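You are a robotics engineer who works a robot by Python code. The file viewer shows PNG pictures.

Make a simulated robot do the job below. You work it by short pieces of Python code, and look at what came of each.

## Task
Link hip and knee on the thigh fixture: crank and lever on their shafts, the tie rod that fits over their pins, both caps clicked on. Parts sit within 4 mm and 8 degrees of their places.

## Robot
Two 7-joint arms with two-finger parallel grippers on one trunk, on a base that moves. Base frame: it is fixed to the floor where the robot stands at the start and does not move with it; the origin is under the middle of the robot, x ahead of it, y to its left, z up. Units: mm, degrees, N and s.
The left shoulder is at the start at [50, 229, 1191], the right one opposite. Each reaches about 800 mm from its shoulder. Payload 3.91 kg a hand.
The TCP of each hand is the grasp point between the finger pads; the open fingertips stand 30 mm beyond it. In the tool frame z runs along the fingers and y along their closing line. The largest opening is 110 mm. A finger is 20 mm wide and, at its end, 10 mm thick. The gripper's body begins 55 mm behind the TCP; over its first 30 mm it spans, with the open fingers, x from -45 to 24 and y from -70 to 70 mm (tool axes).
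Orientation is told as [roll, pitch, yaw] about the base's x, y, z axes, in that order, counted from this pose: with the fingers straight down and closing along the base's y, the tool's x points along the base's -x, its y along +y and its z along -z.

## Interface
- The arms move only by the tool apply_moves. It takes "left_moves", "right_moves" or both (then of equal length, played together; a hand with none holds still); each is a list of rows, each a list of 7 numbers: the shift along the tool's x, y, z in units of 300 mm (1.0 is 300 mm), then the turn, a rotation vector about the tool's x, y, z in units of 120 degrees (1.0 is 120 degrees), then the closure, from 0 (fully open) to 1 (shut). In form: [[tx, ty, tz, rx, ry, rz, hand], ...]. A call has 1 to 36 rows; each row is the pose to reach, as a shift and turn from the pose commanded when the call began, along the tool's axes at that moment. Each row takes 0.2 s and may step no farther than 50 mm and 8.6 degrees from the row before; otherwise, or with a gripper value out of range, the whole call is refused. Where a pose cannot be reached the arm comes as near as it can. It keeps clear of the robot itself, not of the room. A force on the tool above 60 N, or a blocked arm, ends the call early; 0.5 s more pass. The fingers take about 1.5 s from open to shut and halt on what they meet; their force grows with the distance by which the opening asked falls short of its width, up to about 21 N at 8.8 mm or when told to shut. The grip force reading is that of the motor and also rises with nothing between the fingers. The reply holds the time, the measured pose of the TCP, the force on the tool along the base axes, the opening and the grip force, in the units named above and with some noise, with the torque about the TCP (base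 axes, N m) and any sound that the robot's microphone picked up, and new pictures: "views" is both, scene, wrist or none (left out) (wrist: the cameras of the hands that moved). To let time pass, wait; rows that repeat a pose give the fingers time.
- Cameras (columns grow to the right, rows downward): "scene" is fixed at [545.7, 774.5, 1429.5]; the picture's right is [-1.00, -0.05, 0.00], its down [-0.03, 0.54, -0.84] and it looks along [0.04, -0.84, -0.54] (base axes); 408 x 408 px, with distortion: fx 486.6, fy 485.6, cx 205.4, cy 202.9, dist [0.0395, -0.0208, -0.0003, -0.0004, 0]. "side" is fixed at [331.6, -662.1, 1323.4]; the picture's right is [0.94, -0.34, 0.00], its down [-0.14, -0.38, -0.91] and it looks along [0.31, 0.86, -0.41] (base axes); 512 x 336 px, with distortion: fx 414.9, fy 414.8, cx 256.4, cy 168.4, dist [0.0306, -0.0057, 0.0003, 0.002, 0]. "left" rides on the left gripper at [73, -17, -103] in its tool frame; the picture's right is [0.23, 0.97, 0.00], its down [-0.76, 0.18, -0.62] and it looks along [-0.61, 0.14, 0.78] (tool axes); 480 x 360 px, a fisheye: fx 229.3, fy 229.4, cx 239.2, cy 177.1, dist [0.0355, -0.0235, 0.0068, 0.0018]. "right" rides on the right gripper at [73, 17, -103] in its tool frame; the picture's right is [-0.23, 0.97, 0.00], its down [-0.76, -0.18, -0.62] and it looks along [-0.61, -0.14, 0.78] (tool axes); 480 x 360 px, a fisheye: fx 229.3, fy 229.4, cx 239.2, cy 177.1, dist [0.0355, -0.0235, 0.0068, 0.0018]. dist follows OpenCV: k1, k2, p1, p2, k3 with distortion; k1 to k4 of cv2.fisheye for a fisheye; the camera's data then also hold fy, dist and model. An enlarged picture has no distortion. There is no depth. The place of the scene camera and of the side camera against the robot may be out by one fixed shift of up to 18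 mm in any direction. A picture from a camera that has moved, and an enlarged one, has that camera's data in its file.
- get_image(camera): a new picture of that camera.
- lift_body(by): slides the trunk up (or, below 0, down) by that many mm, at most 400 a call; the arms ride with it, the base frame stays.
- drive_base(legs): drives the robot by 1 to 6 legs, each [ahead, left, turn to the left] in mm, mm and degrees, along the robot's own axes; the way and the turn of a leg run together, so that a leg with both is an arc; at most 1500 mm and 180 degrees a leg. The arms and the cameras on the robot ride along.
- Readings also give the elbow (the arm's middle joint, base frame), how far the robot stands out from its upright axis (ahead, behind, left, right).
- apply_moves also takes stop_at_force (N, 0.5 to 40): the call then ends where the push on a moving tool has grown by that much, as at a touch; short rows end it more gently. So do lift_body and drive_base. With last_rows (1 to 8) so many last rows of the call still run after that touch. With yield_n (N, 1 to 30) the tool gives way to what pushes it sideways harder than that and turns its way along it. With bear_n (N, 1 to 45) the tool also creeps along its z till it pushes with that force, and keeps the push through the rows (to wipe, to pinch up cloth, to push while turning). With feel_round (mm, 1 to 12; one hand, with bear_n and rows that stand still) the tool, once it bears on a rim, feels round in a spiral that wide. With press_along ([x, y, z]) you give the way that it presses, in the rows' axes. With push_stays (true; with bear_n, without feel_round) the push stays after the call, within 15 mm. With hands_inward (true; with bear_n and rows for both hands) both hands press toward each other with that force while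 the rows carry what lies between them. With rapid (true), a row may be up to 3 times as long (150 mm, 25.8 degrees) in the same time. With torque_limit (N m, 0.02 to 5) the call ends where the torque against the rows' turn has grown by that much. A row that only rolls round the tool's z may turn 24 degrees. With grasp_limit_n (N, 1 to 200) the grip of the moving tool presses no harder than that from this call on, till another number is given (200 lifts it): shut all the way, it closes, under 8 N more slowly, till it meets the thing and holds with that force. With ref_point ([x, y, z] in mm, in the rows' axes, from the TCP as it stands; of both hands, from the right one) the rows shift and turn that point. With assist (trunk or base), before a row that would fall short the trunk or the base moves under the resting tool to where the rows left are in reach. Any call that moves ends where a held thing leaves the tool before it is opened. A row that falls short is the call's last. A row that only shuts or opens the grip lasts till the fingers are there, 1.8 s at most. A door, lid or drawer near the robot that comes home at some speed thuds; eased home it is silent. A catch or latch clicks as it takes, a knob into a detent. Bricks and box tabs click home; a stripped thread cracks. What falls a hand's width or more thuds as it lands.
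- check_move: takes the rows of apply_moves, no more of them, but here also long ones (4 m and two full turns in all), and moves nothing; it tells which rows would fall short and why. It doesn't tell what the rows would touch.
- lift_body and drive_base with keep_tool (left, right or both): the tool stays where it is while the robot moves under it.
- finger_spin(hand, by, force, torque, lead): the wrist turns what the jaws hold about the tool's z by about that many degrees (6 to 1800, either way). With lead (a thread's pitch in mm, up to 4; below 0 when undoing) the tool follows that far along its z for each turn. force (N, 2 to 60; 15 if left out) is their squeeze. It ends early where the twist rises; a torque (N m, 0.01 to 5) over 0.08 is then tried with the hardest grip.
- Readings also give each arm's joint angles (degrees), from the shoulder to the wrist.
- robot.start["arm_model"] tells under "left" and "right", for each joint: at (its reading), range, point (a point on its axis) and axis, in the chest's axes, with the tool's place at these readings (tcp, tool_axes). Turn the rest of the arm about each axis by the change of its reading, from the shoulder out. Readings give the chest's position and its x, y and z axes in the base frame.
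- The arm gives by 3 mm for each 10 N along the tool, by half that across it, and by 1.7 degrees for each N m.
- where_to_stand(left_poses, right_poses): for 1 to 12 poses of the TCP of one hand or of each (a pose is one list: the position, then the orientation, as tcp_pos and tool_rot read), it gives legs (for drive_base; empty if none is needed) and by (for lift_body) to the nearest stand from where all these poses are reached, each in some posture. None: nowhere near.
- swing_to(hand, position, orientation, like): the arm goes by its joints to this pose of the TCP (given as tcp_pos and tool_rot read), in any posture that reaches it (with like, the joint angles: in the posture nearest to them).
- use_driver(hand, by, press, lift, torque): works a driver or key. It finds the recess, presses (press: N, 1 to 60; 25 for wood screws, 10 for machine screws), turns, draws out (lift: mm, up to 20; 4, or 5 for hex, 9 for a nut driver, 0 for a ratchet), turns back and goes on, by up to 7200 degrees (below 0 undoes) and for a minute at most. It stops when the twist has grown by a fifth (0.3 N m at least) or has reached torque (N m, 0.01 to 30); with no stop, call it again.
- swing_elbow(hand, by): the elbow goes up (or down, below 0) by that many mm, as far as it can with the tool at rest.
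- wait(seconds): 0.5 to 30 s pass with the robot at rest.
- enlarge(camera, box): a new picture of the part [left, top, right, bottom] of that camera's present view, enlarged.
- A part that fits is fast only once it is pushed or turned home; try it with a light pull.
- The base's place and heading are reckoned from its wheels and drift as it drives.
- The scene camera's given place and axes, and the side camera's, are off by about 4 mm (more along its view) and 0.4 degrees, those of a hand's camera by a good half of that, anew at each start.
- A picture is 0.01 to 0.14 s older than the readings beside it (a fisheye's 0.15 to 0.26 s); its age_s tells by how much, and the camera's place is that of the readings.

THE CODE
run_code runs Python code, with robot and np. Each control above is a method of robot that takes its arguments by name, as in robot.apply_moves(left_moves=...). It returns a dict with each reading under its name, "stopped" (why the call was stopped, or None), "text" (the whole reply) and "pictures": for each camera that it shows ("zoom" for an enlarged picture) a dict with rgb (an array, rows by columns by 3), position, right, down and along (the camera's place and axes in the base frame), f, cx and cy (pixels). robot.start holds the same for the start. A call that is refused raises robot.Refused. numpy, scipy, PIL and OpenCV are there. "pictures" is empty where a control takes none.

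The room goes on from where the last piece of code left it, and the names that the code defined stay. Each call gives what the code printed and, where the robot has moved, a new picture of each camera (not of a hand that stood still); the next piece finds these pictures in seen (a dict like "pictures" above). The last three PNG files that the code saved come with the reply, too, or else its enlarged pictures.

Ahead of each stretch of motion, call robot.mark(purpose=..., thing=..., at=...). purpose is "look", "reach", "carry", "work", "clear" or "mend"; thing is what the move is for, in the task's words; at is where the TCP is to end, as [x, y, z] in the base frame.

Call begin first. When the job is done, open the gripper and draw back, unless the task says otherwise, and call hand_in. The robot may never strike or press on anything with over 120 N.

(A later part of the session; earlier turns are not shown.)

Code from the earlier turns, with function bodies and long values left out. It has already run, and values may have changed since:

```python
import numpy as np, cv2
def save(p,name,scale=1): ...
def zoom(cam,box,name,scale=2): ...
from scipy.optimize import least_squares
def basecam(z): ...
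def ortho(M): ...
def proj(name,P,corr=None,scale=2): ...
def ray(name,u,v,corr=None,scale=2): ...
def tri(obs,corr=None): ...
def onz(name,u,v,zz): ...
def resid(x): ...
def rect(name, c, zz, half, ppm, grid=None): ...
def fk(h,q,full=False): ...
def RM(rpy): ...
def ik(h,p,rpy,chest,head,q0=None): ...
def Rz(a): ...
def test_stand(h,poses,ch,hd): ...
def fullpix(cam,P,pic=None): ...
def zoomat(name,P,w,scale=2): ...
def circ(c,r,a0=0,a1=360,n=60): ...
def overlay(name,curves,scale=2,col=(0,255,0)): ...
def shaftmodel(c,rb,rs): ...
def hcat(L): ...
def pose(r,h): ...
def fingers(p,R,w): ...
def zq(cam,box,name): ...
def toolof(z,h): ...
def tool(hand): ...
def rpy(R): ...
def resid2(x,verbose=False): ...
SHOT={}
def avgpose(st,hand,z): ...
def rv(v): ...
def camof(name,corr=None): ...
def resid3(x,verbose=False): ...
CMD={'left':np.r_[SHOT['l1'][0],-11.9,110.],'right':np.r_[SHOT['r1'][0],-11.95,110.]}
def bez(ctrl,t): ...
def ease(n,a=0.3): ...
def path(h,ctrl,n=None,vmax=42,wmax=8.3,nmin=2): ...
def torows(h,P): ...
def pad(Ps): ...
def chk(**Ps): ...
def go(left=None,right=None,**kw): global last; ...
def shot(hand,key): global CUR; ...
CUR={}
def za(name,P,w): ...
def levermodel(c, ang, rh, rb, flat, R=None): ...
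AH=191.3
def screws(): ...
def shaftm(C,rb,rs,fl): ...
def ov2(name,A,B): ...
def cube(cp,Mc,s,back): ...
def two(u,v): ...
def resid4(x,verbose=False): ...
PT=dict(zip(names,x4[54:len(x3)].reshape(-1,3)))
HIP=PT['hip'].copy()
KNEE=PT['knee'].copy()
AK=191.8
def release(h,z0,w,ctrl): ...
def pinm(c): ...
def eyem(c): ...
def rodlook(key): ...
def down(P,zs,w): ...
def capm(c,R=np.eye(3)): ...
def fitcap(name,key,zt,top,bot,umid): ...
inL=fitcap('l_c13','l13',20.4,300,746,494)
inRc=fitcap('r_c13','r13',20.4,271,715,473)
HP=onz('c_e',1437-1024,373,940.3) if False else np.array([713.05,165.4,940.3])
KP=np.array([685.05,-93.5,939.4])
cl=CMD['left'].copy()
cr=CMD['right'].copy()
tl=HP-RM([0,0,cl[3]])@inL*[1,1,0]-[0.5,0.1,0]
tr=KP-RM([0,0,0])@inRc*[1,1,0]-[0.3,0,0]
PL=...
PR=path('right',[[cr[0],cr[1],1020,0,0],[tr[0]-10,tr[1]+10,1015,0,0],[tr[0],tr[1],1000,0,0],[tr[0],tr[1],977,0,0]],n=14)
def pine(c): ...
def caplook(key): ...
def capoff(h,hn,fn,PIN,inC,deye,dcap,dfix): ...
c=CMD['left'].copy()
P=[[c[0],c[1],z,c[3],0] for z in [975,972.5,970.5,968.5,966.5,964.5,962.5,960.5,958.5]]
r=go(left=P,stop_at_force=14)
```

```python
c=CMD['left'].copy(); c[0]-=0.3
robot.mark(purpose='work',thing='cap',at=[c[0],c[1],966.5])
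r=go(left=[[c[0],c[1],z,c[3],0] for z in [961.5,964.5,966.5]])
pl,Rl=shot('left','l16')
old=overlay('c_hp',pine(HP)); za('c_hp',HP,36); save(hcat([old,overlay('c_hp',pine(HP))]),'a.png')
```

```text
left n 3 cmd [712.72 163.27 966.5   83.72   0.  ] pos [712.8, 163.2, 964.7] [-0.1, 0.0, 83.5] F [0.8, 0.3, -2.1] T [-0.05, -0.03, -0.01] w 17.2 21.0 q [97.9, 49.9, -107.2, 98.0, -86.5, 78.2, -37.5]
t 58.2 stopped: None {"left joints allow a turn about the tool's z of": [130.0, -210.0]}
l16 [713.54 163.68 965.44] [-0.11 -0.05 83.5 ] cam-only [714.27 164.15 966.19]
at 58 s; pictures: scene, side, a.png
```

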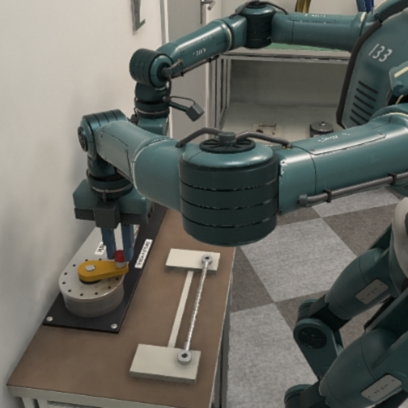

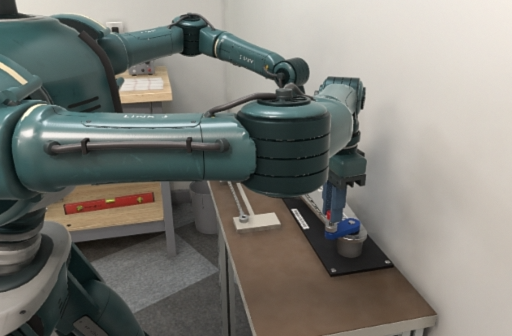

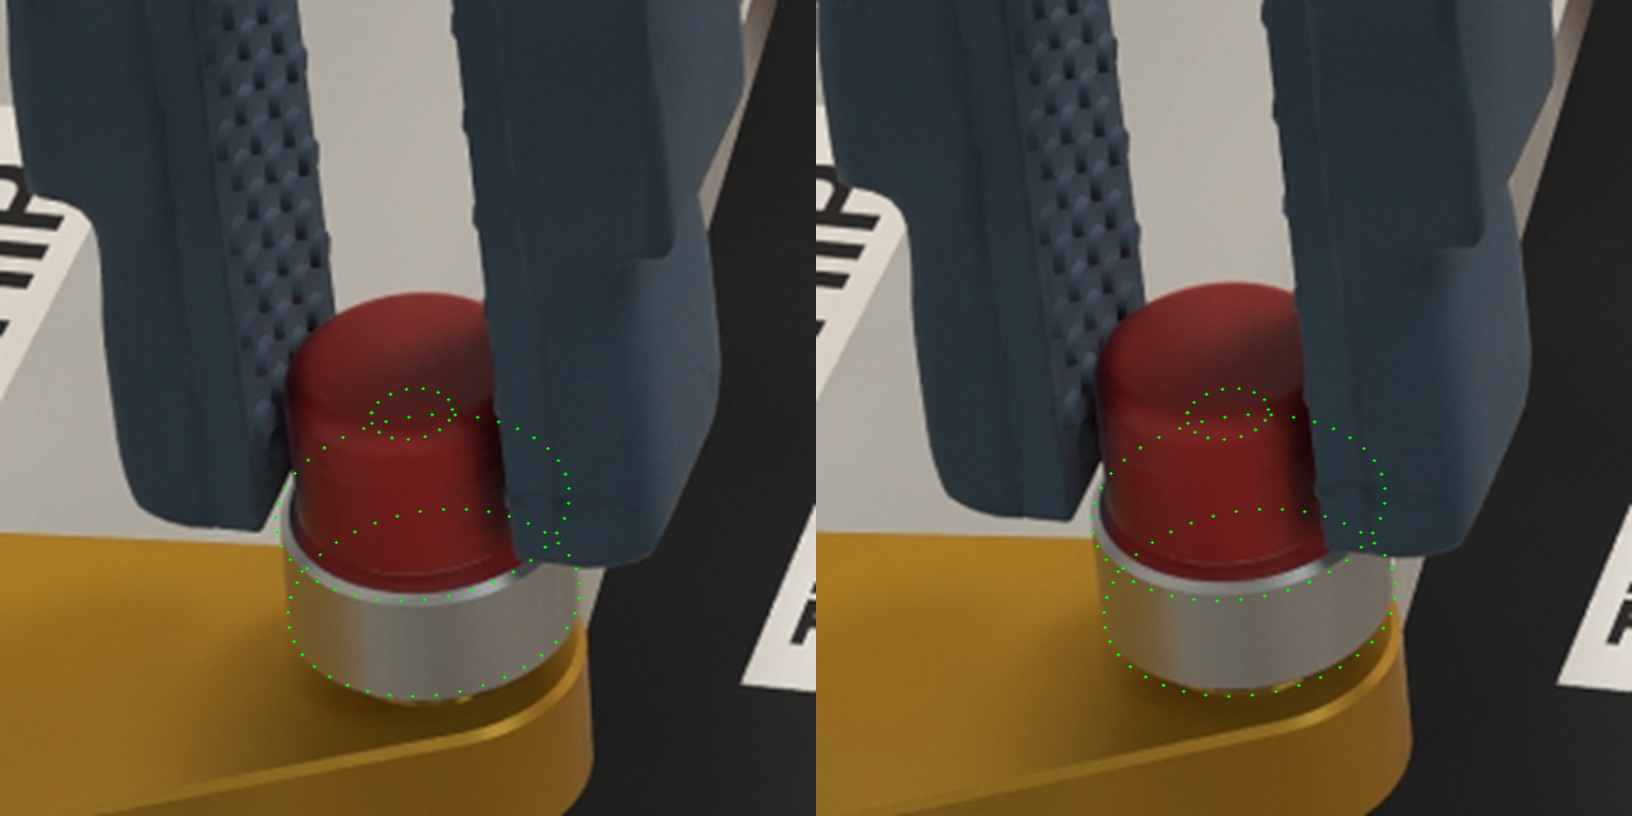

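```python
c=CMD['left'].copy()
P=release('left',963.2,40,[[c[0],c[1],1030,c[3],60],[690,175,1070,c[3],90],[570,230,1090,c[3],110]])
robot.mark(purpose='clear',thing='cap',at=[570,230,1090])
r=go(left=P)
c=CMD['right'].copy(); c[0]+=0.5;c[1]+=0.4
P=[[c[0],c[1],z,c[3],0] for z in [974,971.5,969.5,967.5,965.5,963.5,961.5,959.5,957.3]]
robot.mark(purpose='work',thing='cap',at=[c[0],c[1],963])
r=go(right=P,stop_at_force=15)
pr,Rr=shot('right','r17');CR=pr+Rr@inRc;print(CR-KP)
za('r_c',KP+[0,0,3],80);za('c_kp',KP,30);za('s_kp',KP,44)
save(ov2('r_c',pine(KP),capm(CR)),'a.png');save(hcat([overlay(n,pine(KP)) for n in ['c_kp','s_kp']]),'b.png')
```

```text
left n 9 cmd [ 570.    230.   1090.     83.72  110.  ] pos [570.2, 230.7, 1091.5] [0.0, -0.1, 83.7] F [-0.6, 0.7, -0.5] T [-0.02, -0.03, 0.0] w 108.0 0.0 q [115.5, 74.6, -98.2, 129.8, -74.3, 98.3, -28.4]
t 60.9 stopped: None {"left joints allow a turn about the tool's z of": [140.0, -200.0]}
right n 9 cmd [684.98 -92.95 957.3    0.     0.  ] pos [685.4, -93.1, 963.9] [-0.1, -0.4, -0.1] F [-2.1, -3.2, 12.2] T [-0.09, 0.04, -0.05] w 17.5 20.9 q [89.1, 10.5, -95.9, 75.2, -89.7, 83.7, -127.2]
t 62.9 stopped: None {"right joints allow a turn about the tool's z of": [300.0, -40.0], 'heard': 'snap'}
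r17 [684.98 -93.33 963.92] [-0.07 -0.48 -0.03] cam-only [684.56 -93.56 963.94]
[ 0.37 -0.    4.12]
at 63 s; pictures: scene, right, left, side, a.png, b.png
```

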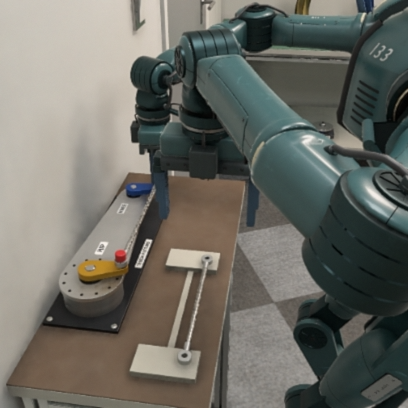

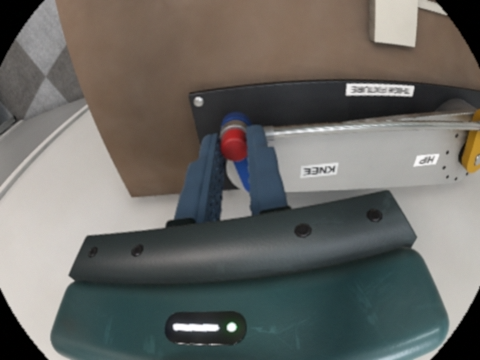

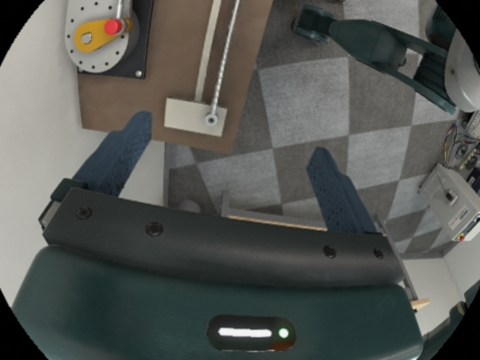

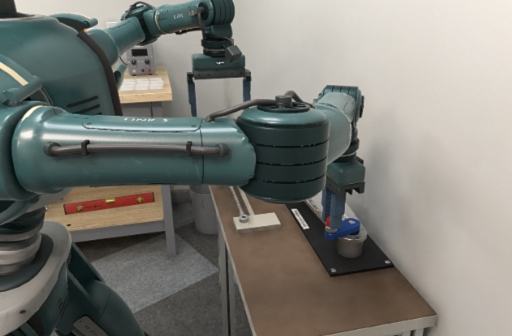

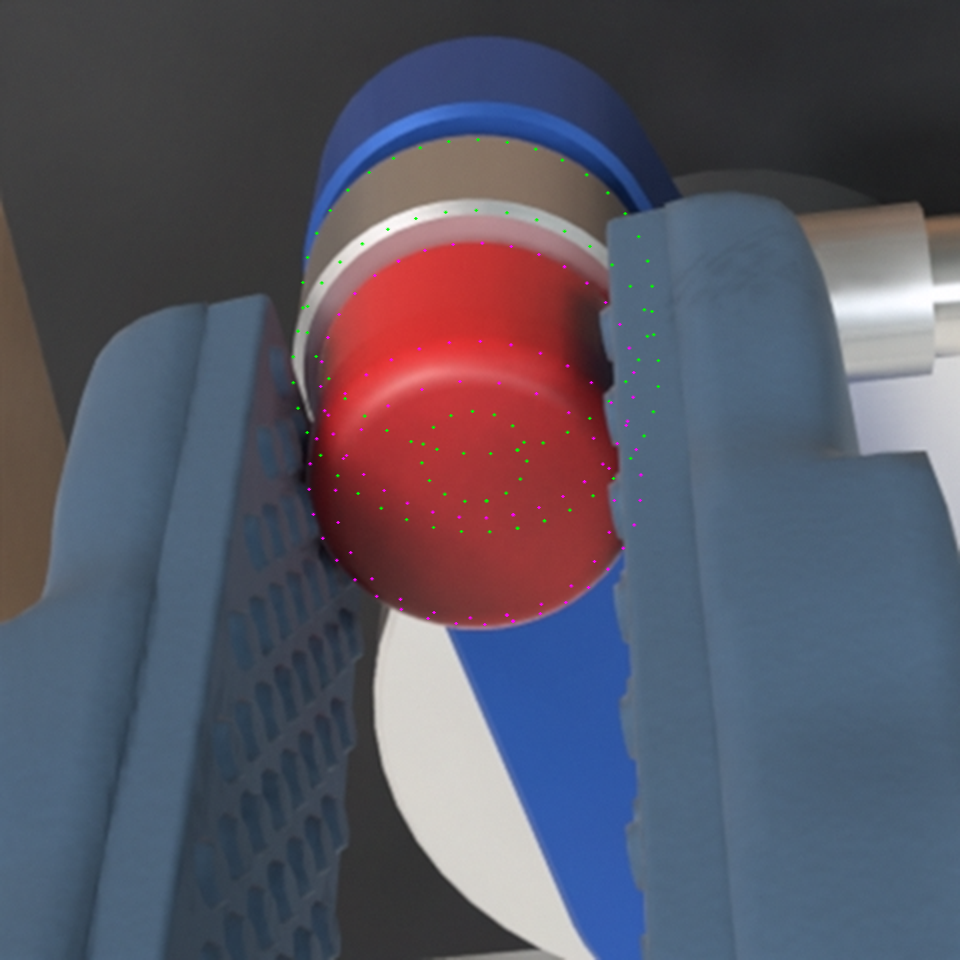

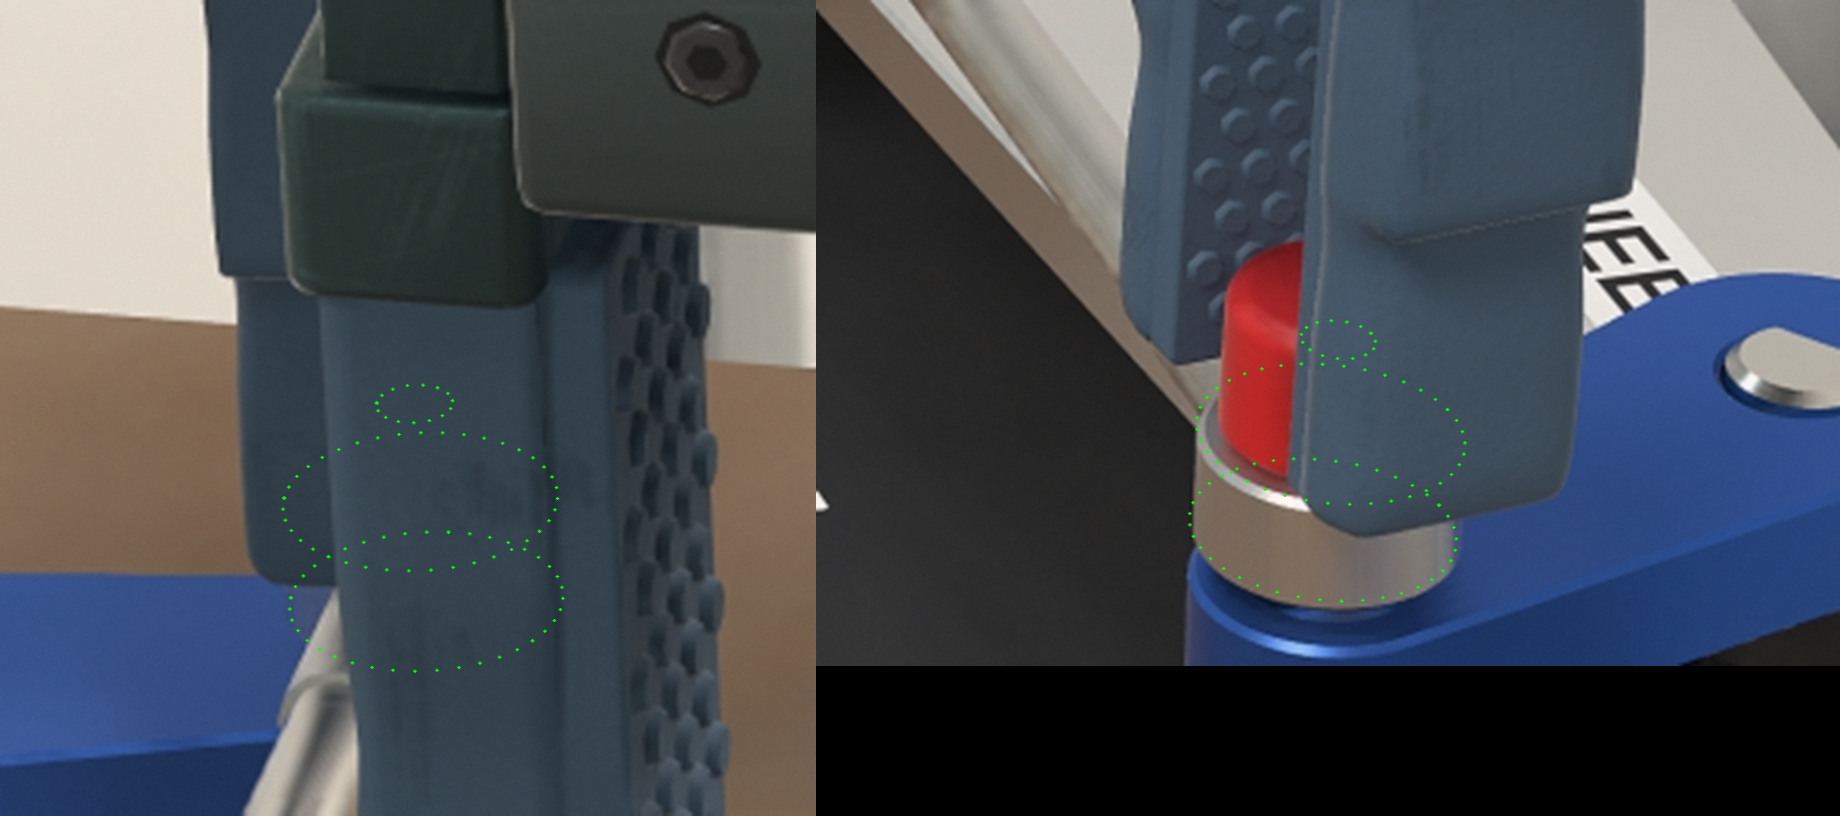

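```python
c=CMD['right'].copy(); c[1]-=0.3
robot.mark(purpose='work',thing='cap',at=[c[0],c[1],966.5])
r=go(right=[[c[0],c[1],z,c[3],0] for z in [960.5,964,966.5]])
pr,Rr=shot('right','r18')
old=overlay('s_kp',pine(KP)); za('s_kp',KP,44); save(hcat([old,overlay('s_kp',pine(KP))]),'a.png')
```

```text
right n 3 cmd [684.98 -93.25 966.5    0.     0.  ] pos [686.3, -92.8, 965.5] [-0.1, -0.2, -0.1] F [0.1, -0.5, -2.0] T [-0.06, -0.01, -0.05] w 17.5 21.1 q [89.3, 10.4, -95.8, 75.2, -89.4, 84.1, -127.1]
t 63.8 stopped: None {"right joints allow a turn about the tool's z of": [300.0, -40.0]}
r18 [686.62 -93.07 965.25] [-0.12 -0.24 -0.06] cam-only [686.94 -93.33 965.  ]
at 64 s; pictures: scene, side
```

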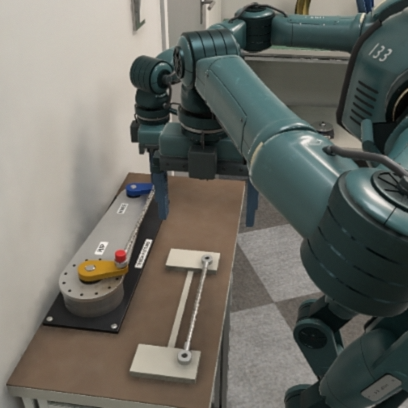

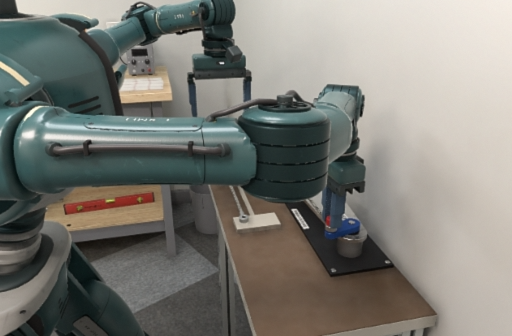

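View /workdir/runs/start0/a.png

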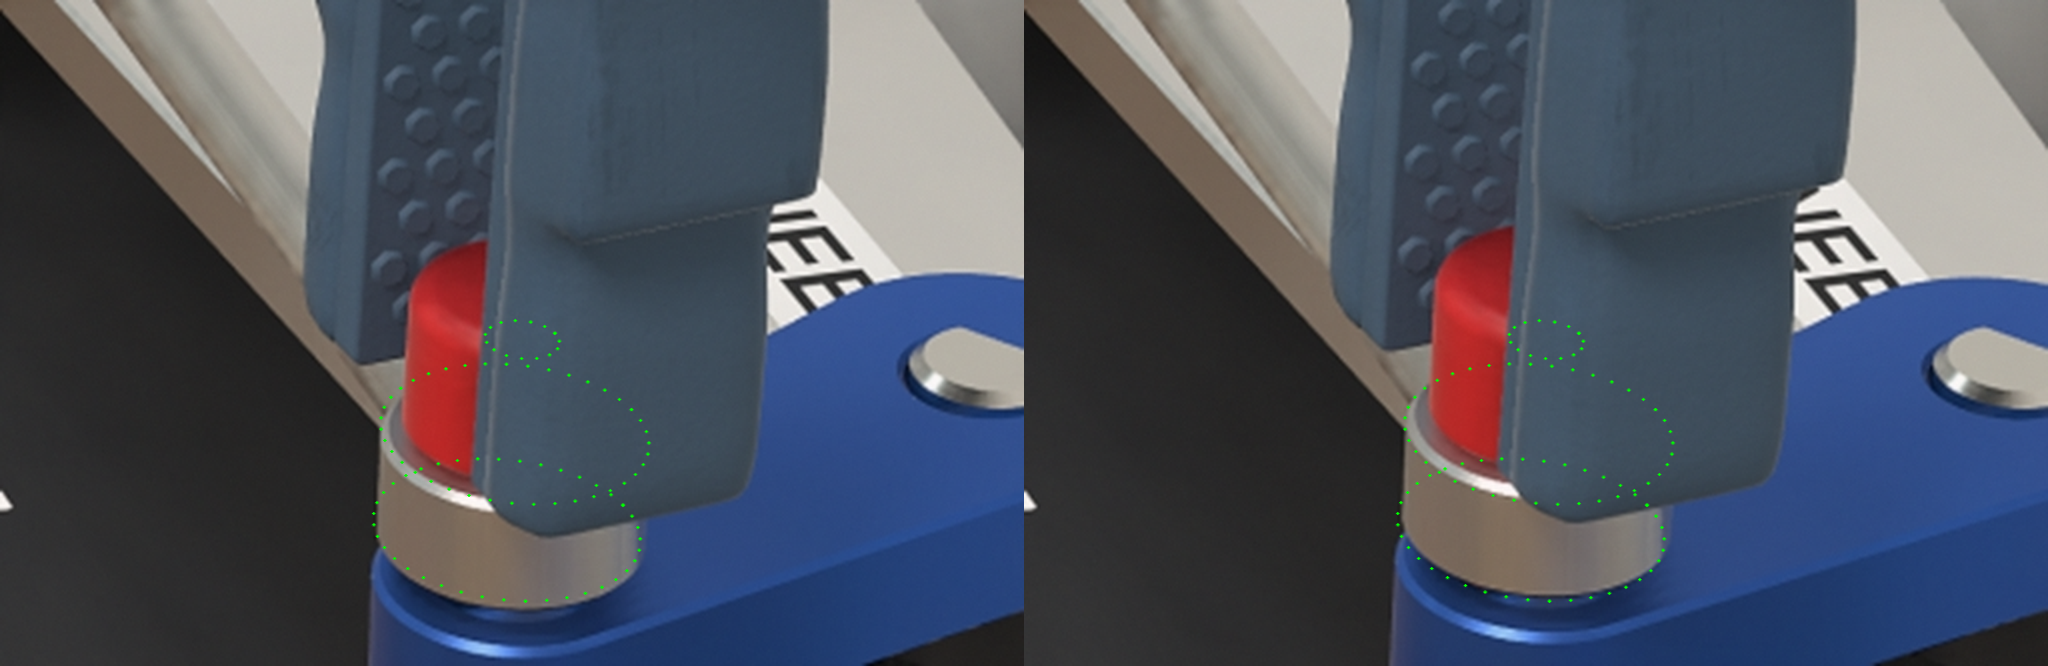

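```python
c=CMD['right'].copy()
P=release('right',963.2,40,[[c[0],c[1],1030,0,60],[660,-110,1080,0,90],[520,-200,1160,-8,110]])
print(chk(right=P))
robot.mark(purpose='clear',thing='cap',at=[520,-200,1160])
r=go(right=P)
shot('right','r19');shot('left','l19')
za('c_fh',HIP+[-25,-5,0],70);za('s_fk',KNEE+[-25,-5,3],70);za('s_fh',HIP+[-25,-5,3],56);za('l_fh',HIP+[-25,-5,0],80)
LMh=levermodel(HIP-[0,0,2],AH,20,8.25,90);LMk=levermodel(KNEE-[0,0,2],AK,16,6.25,-160.4)
save(hcat([overlay('c_fh',LMh[:3]),overlay('s_fk',LMk[:3])]),'a.png')
za('r_all',(HIP+KNEE)/2-[40,0,0],200)
za('c_sr',(PT['SA']+PT['SB'])/2,160)
save(hcat([overlay('r_all',[]),overlay('c_sr',[circ(PT['SA'],10.5),circ(PT['SB'],10.5)])]),'b.png')
save(hcat([overlay('l_fh',[],1),overlay('s_fh',[],2)]),'c.png')
```

```text
every row is in reach
right n 11 cmd [ 520. -200. 1160.   -8.  110.] pos [519.4, -198.7, 1159.7] [0.2, 0.0, -8.2] F [0.3, 0.1, 0.2] T [0.02, 0.02, 0.01] w 108.5 0.1 q [108.2, 41.9, -80.0, 114.9, -67.7, 103.6, -106.9]
t 66.7 stopped: None {"right joints allow a turn about the tool's z of": [310.0, -70.0]}
r19 [ 519.48 -199.61 1159.37] [ 0.21 -0.   -8.17] cam-only [ 519.56 -200.52 1159.04]
l19 [ 569.98  230.44 1089.92] [ 0.03 -0.01 83.79] cam-only [ 569.37  230.29 1090.33]
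at 67 s; pictures: scene, right, side, a.png, b.png, c.png
```

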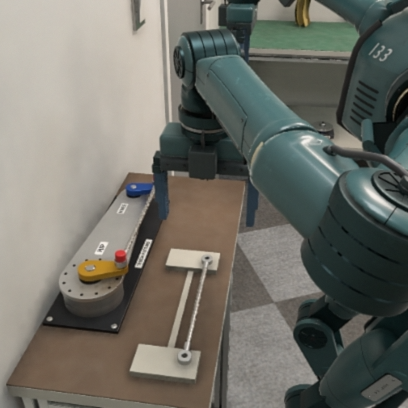

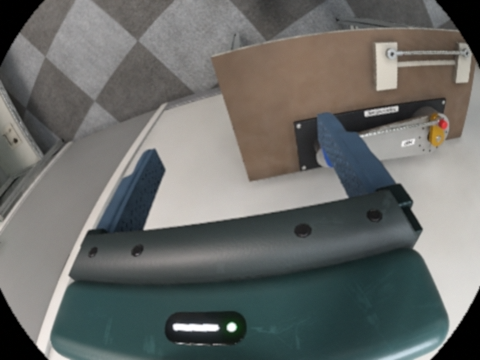

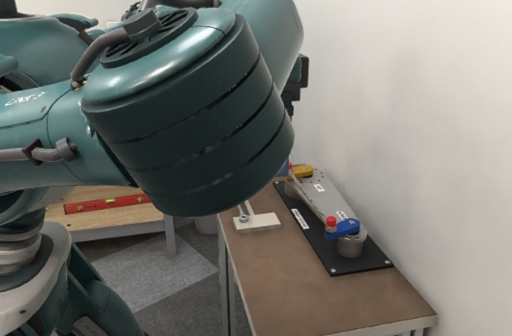

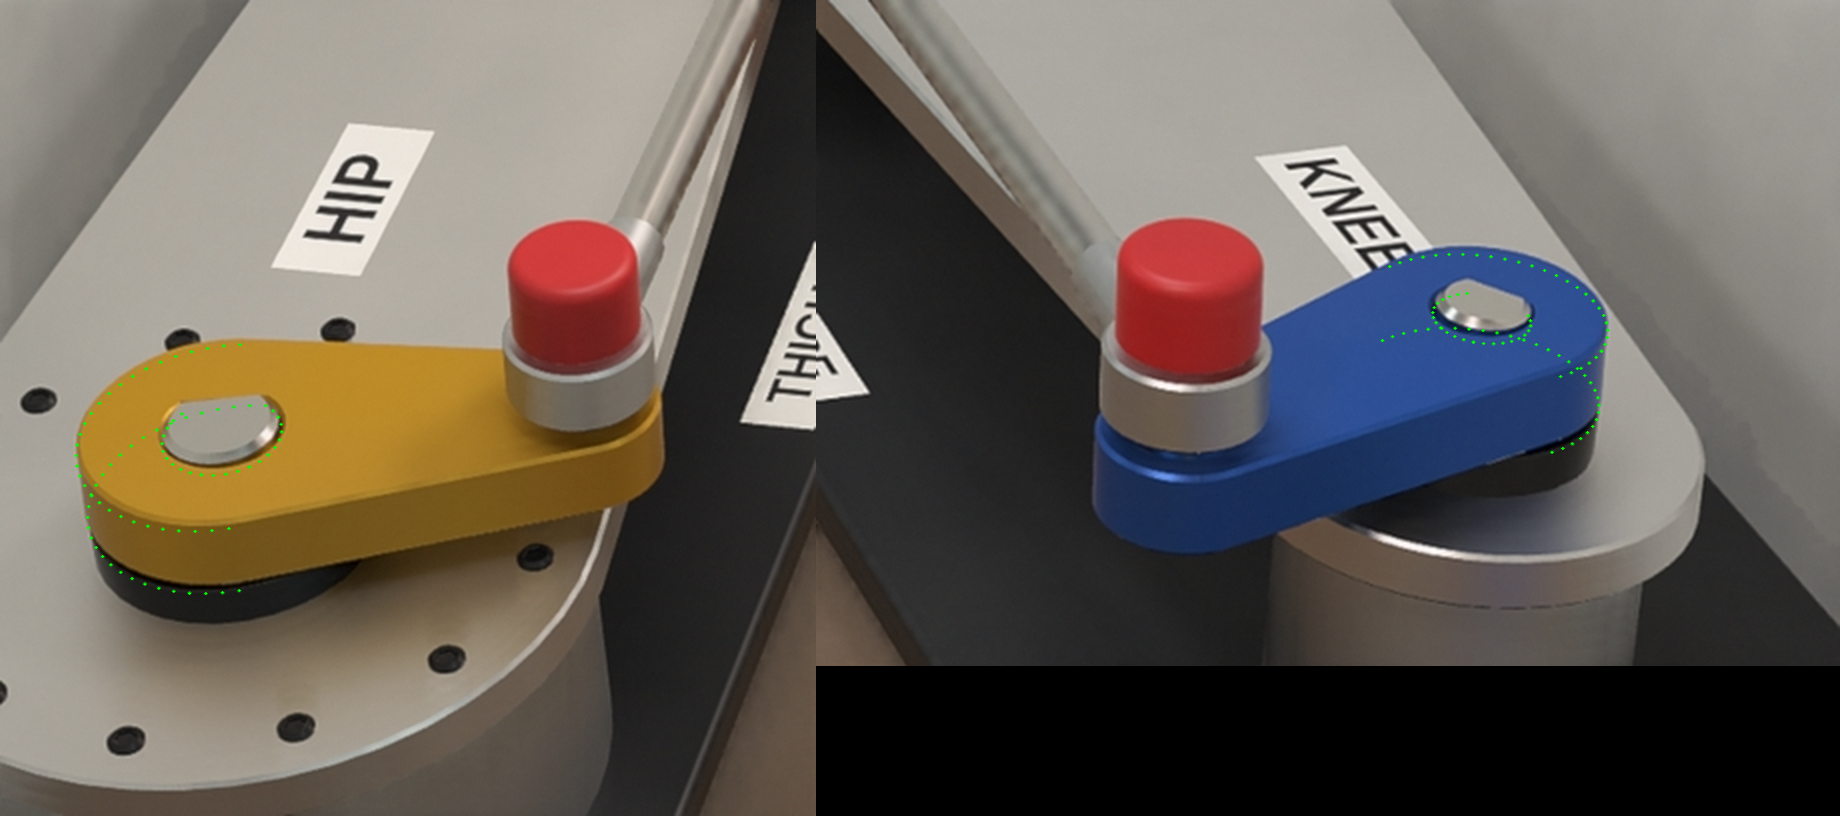

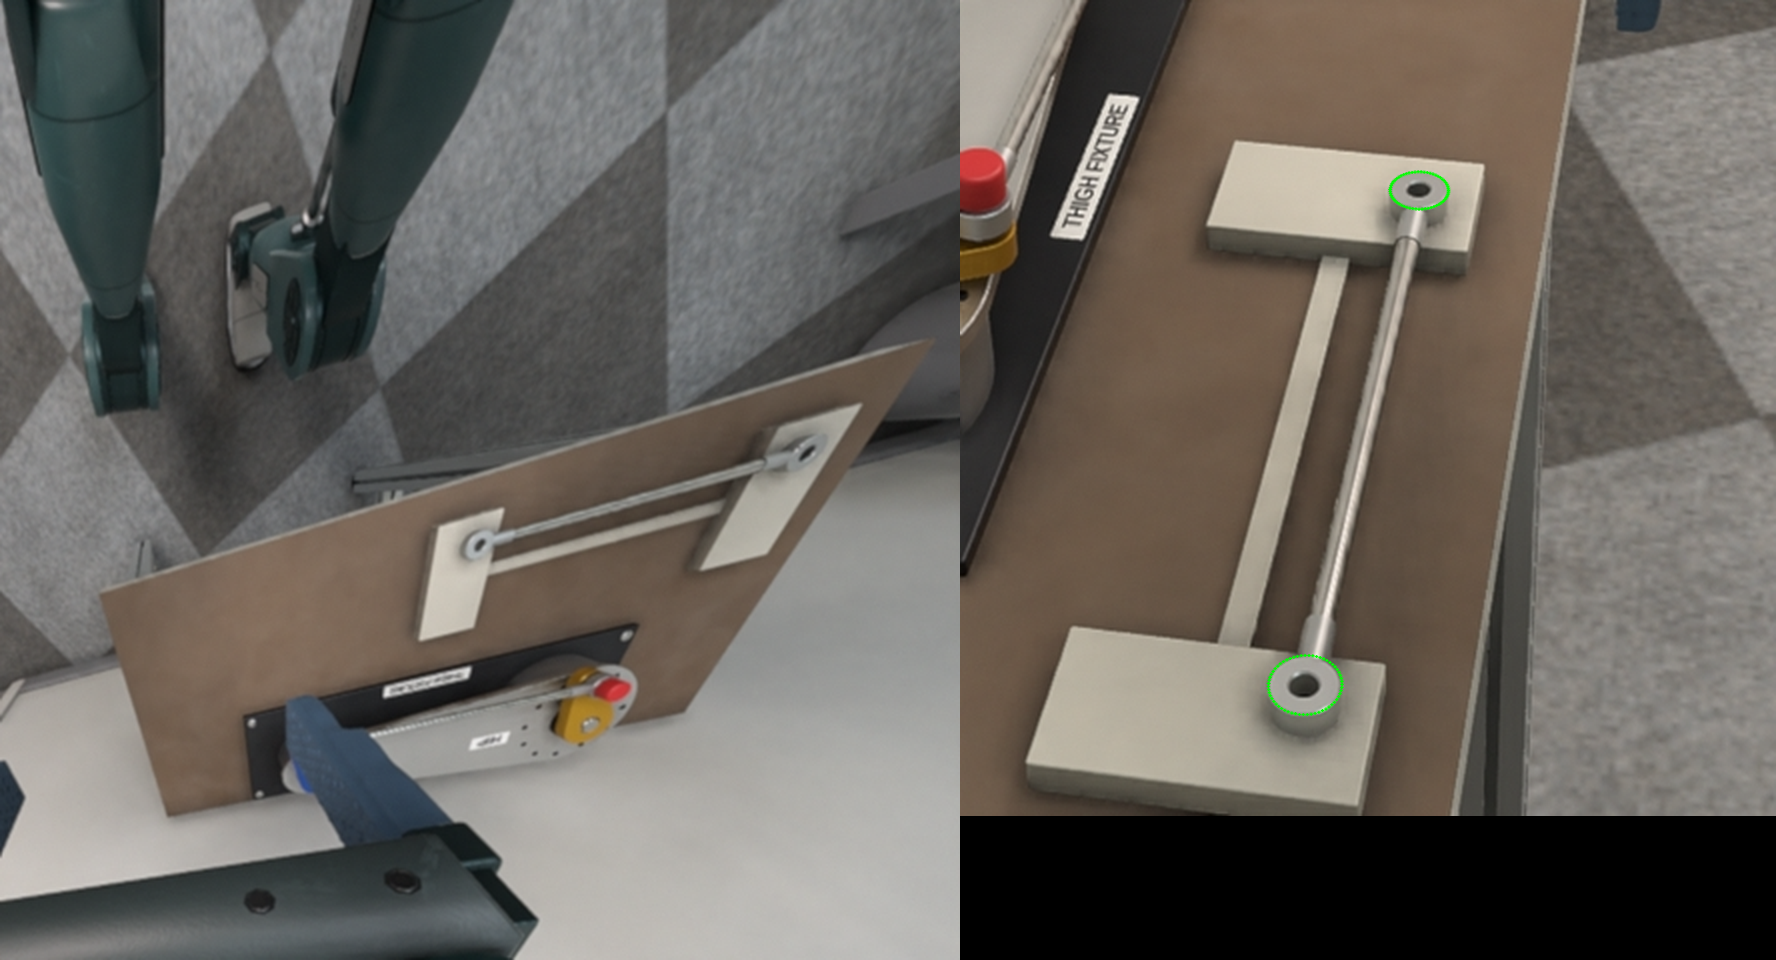

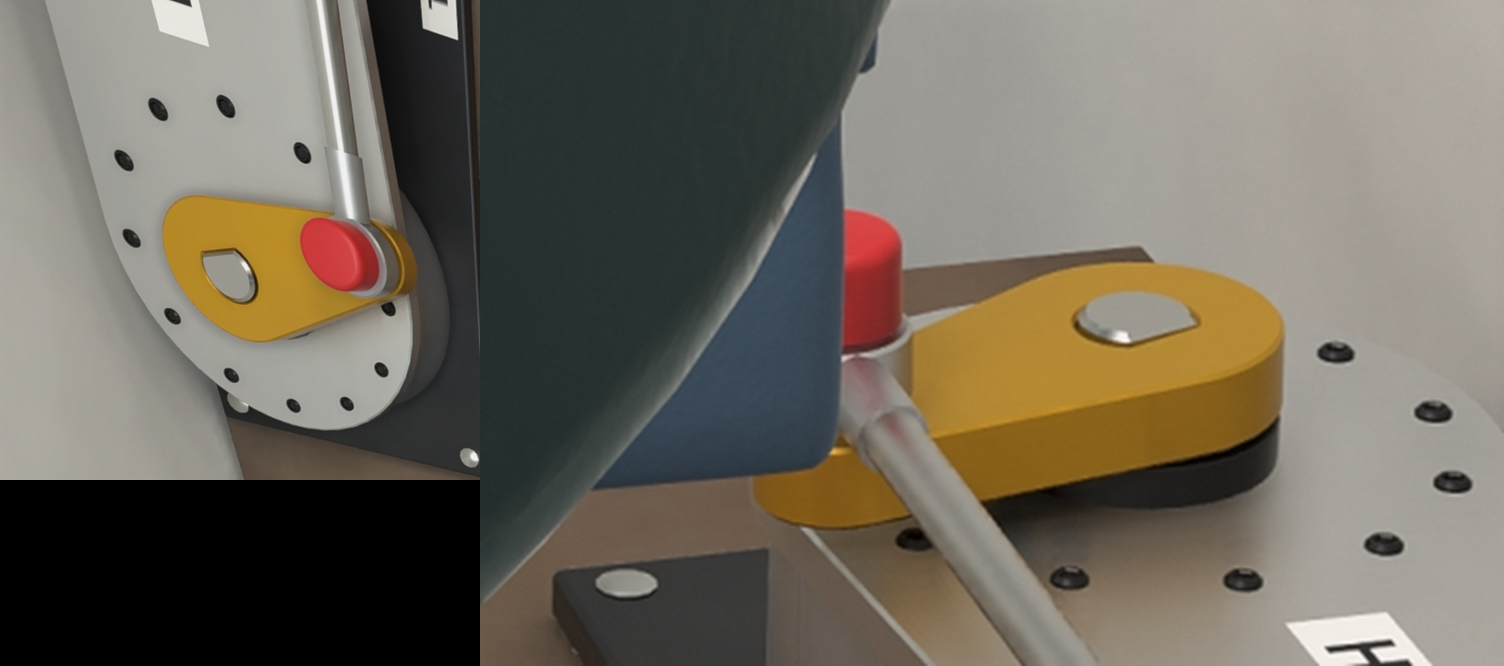

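Request:
hand_in()

```text
Handed in.
```

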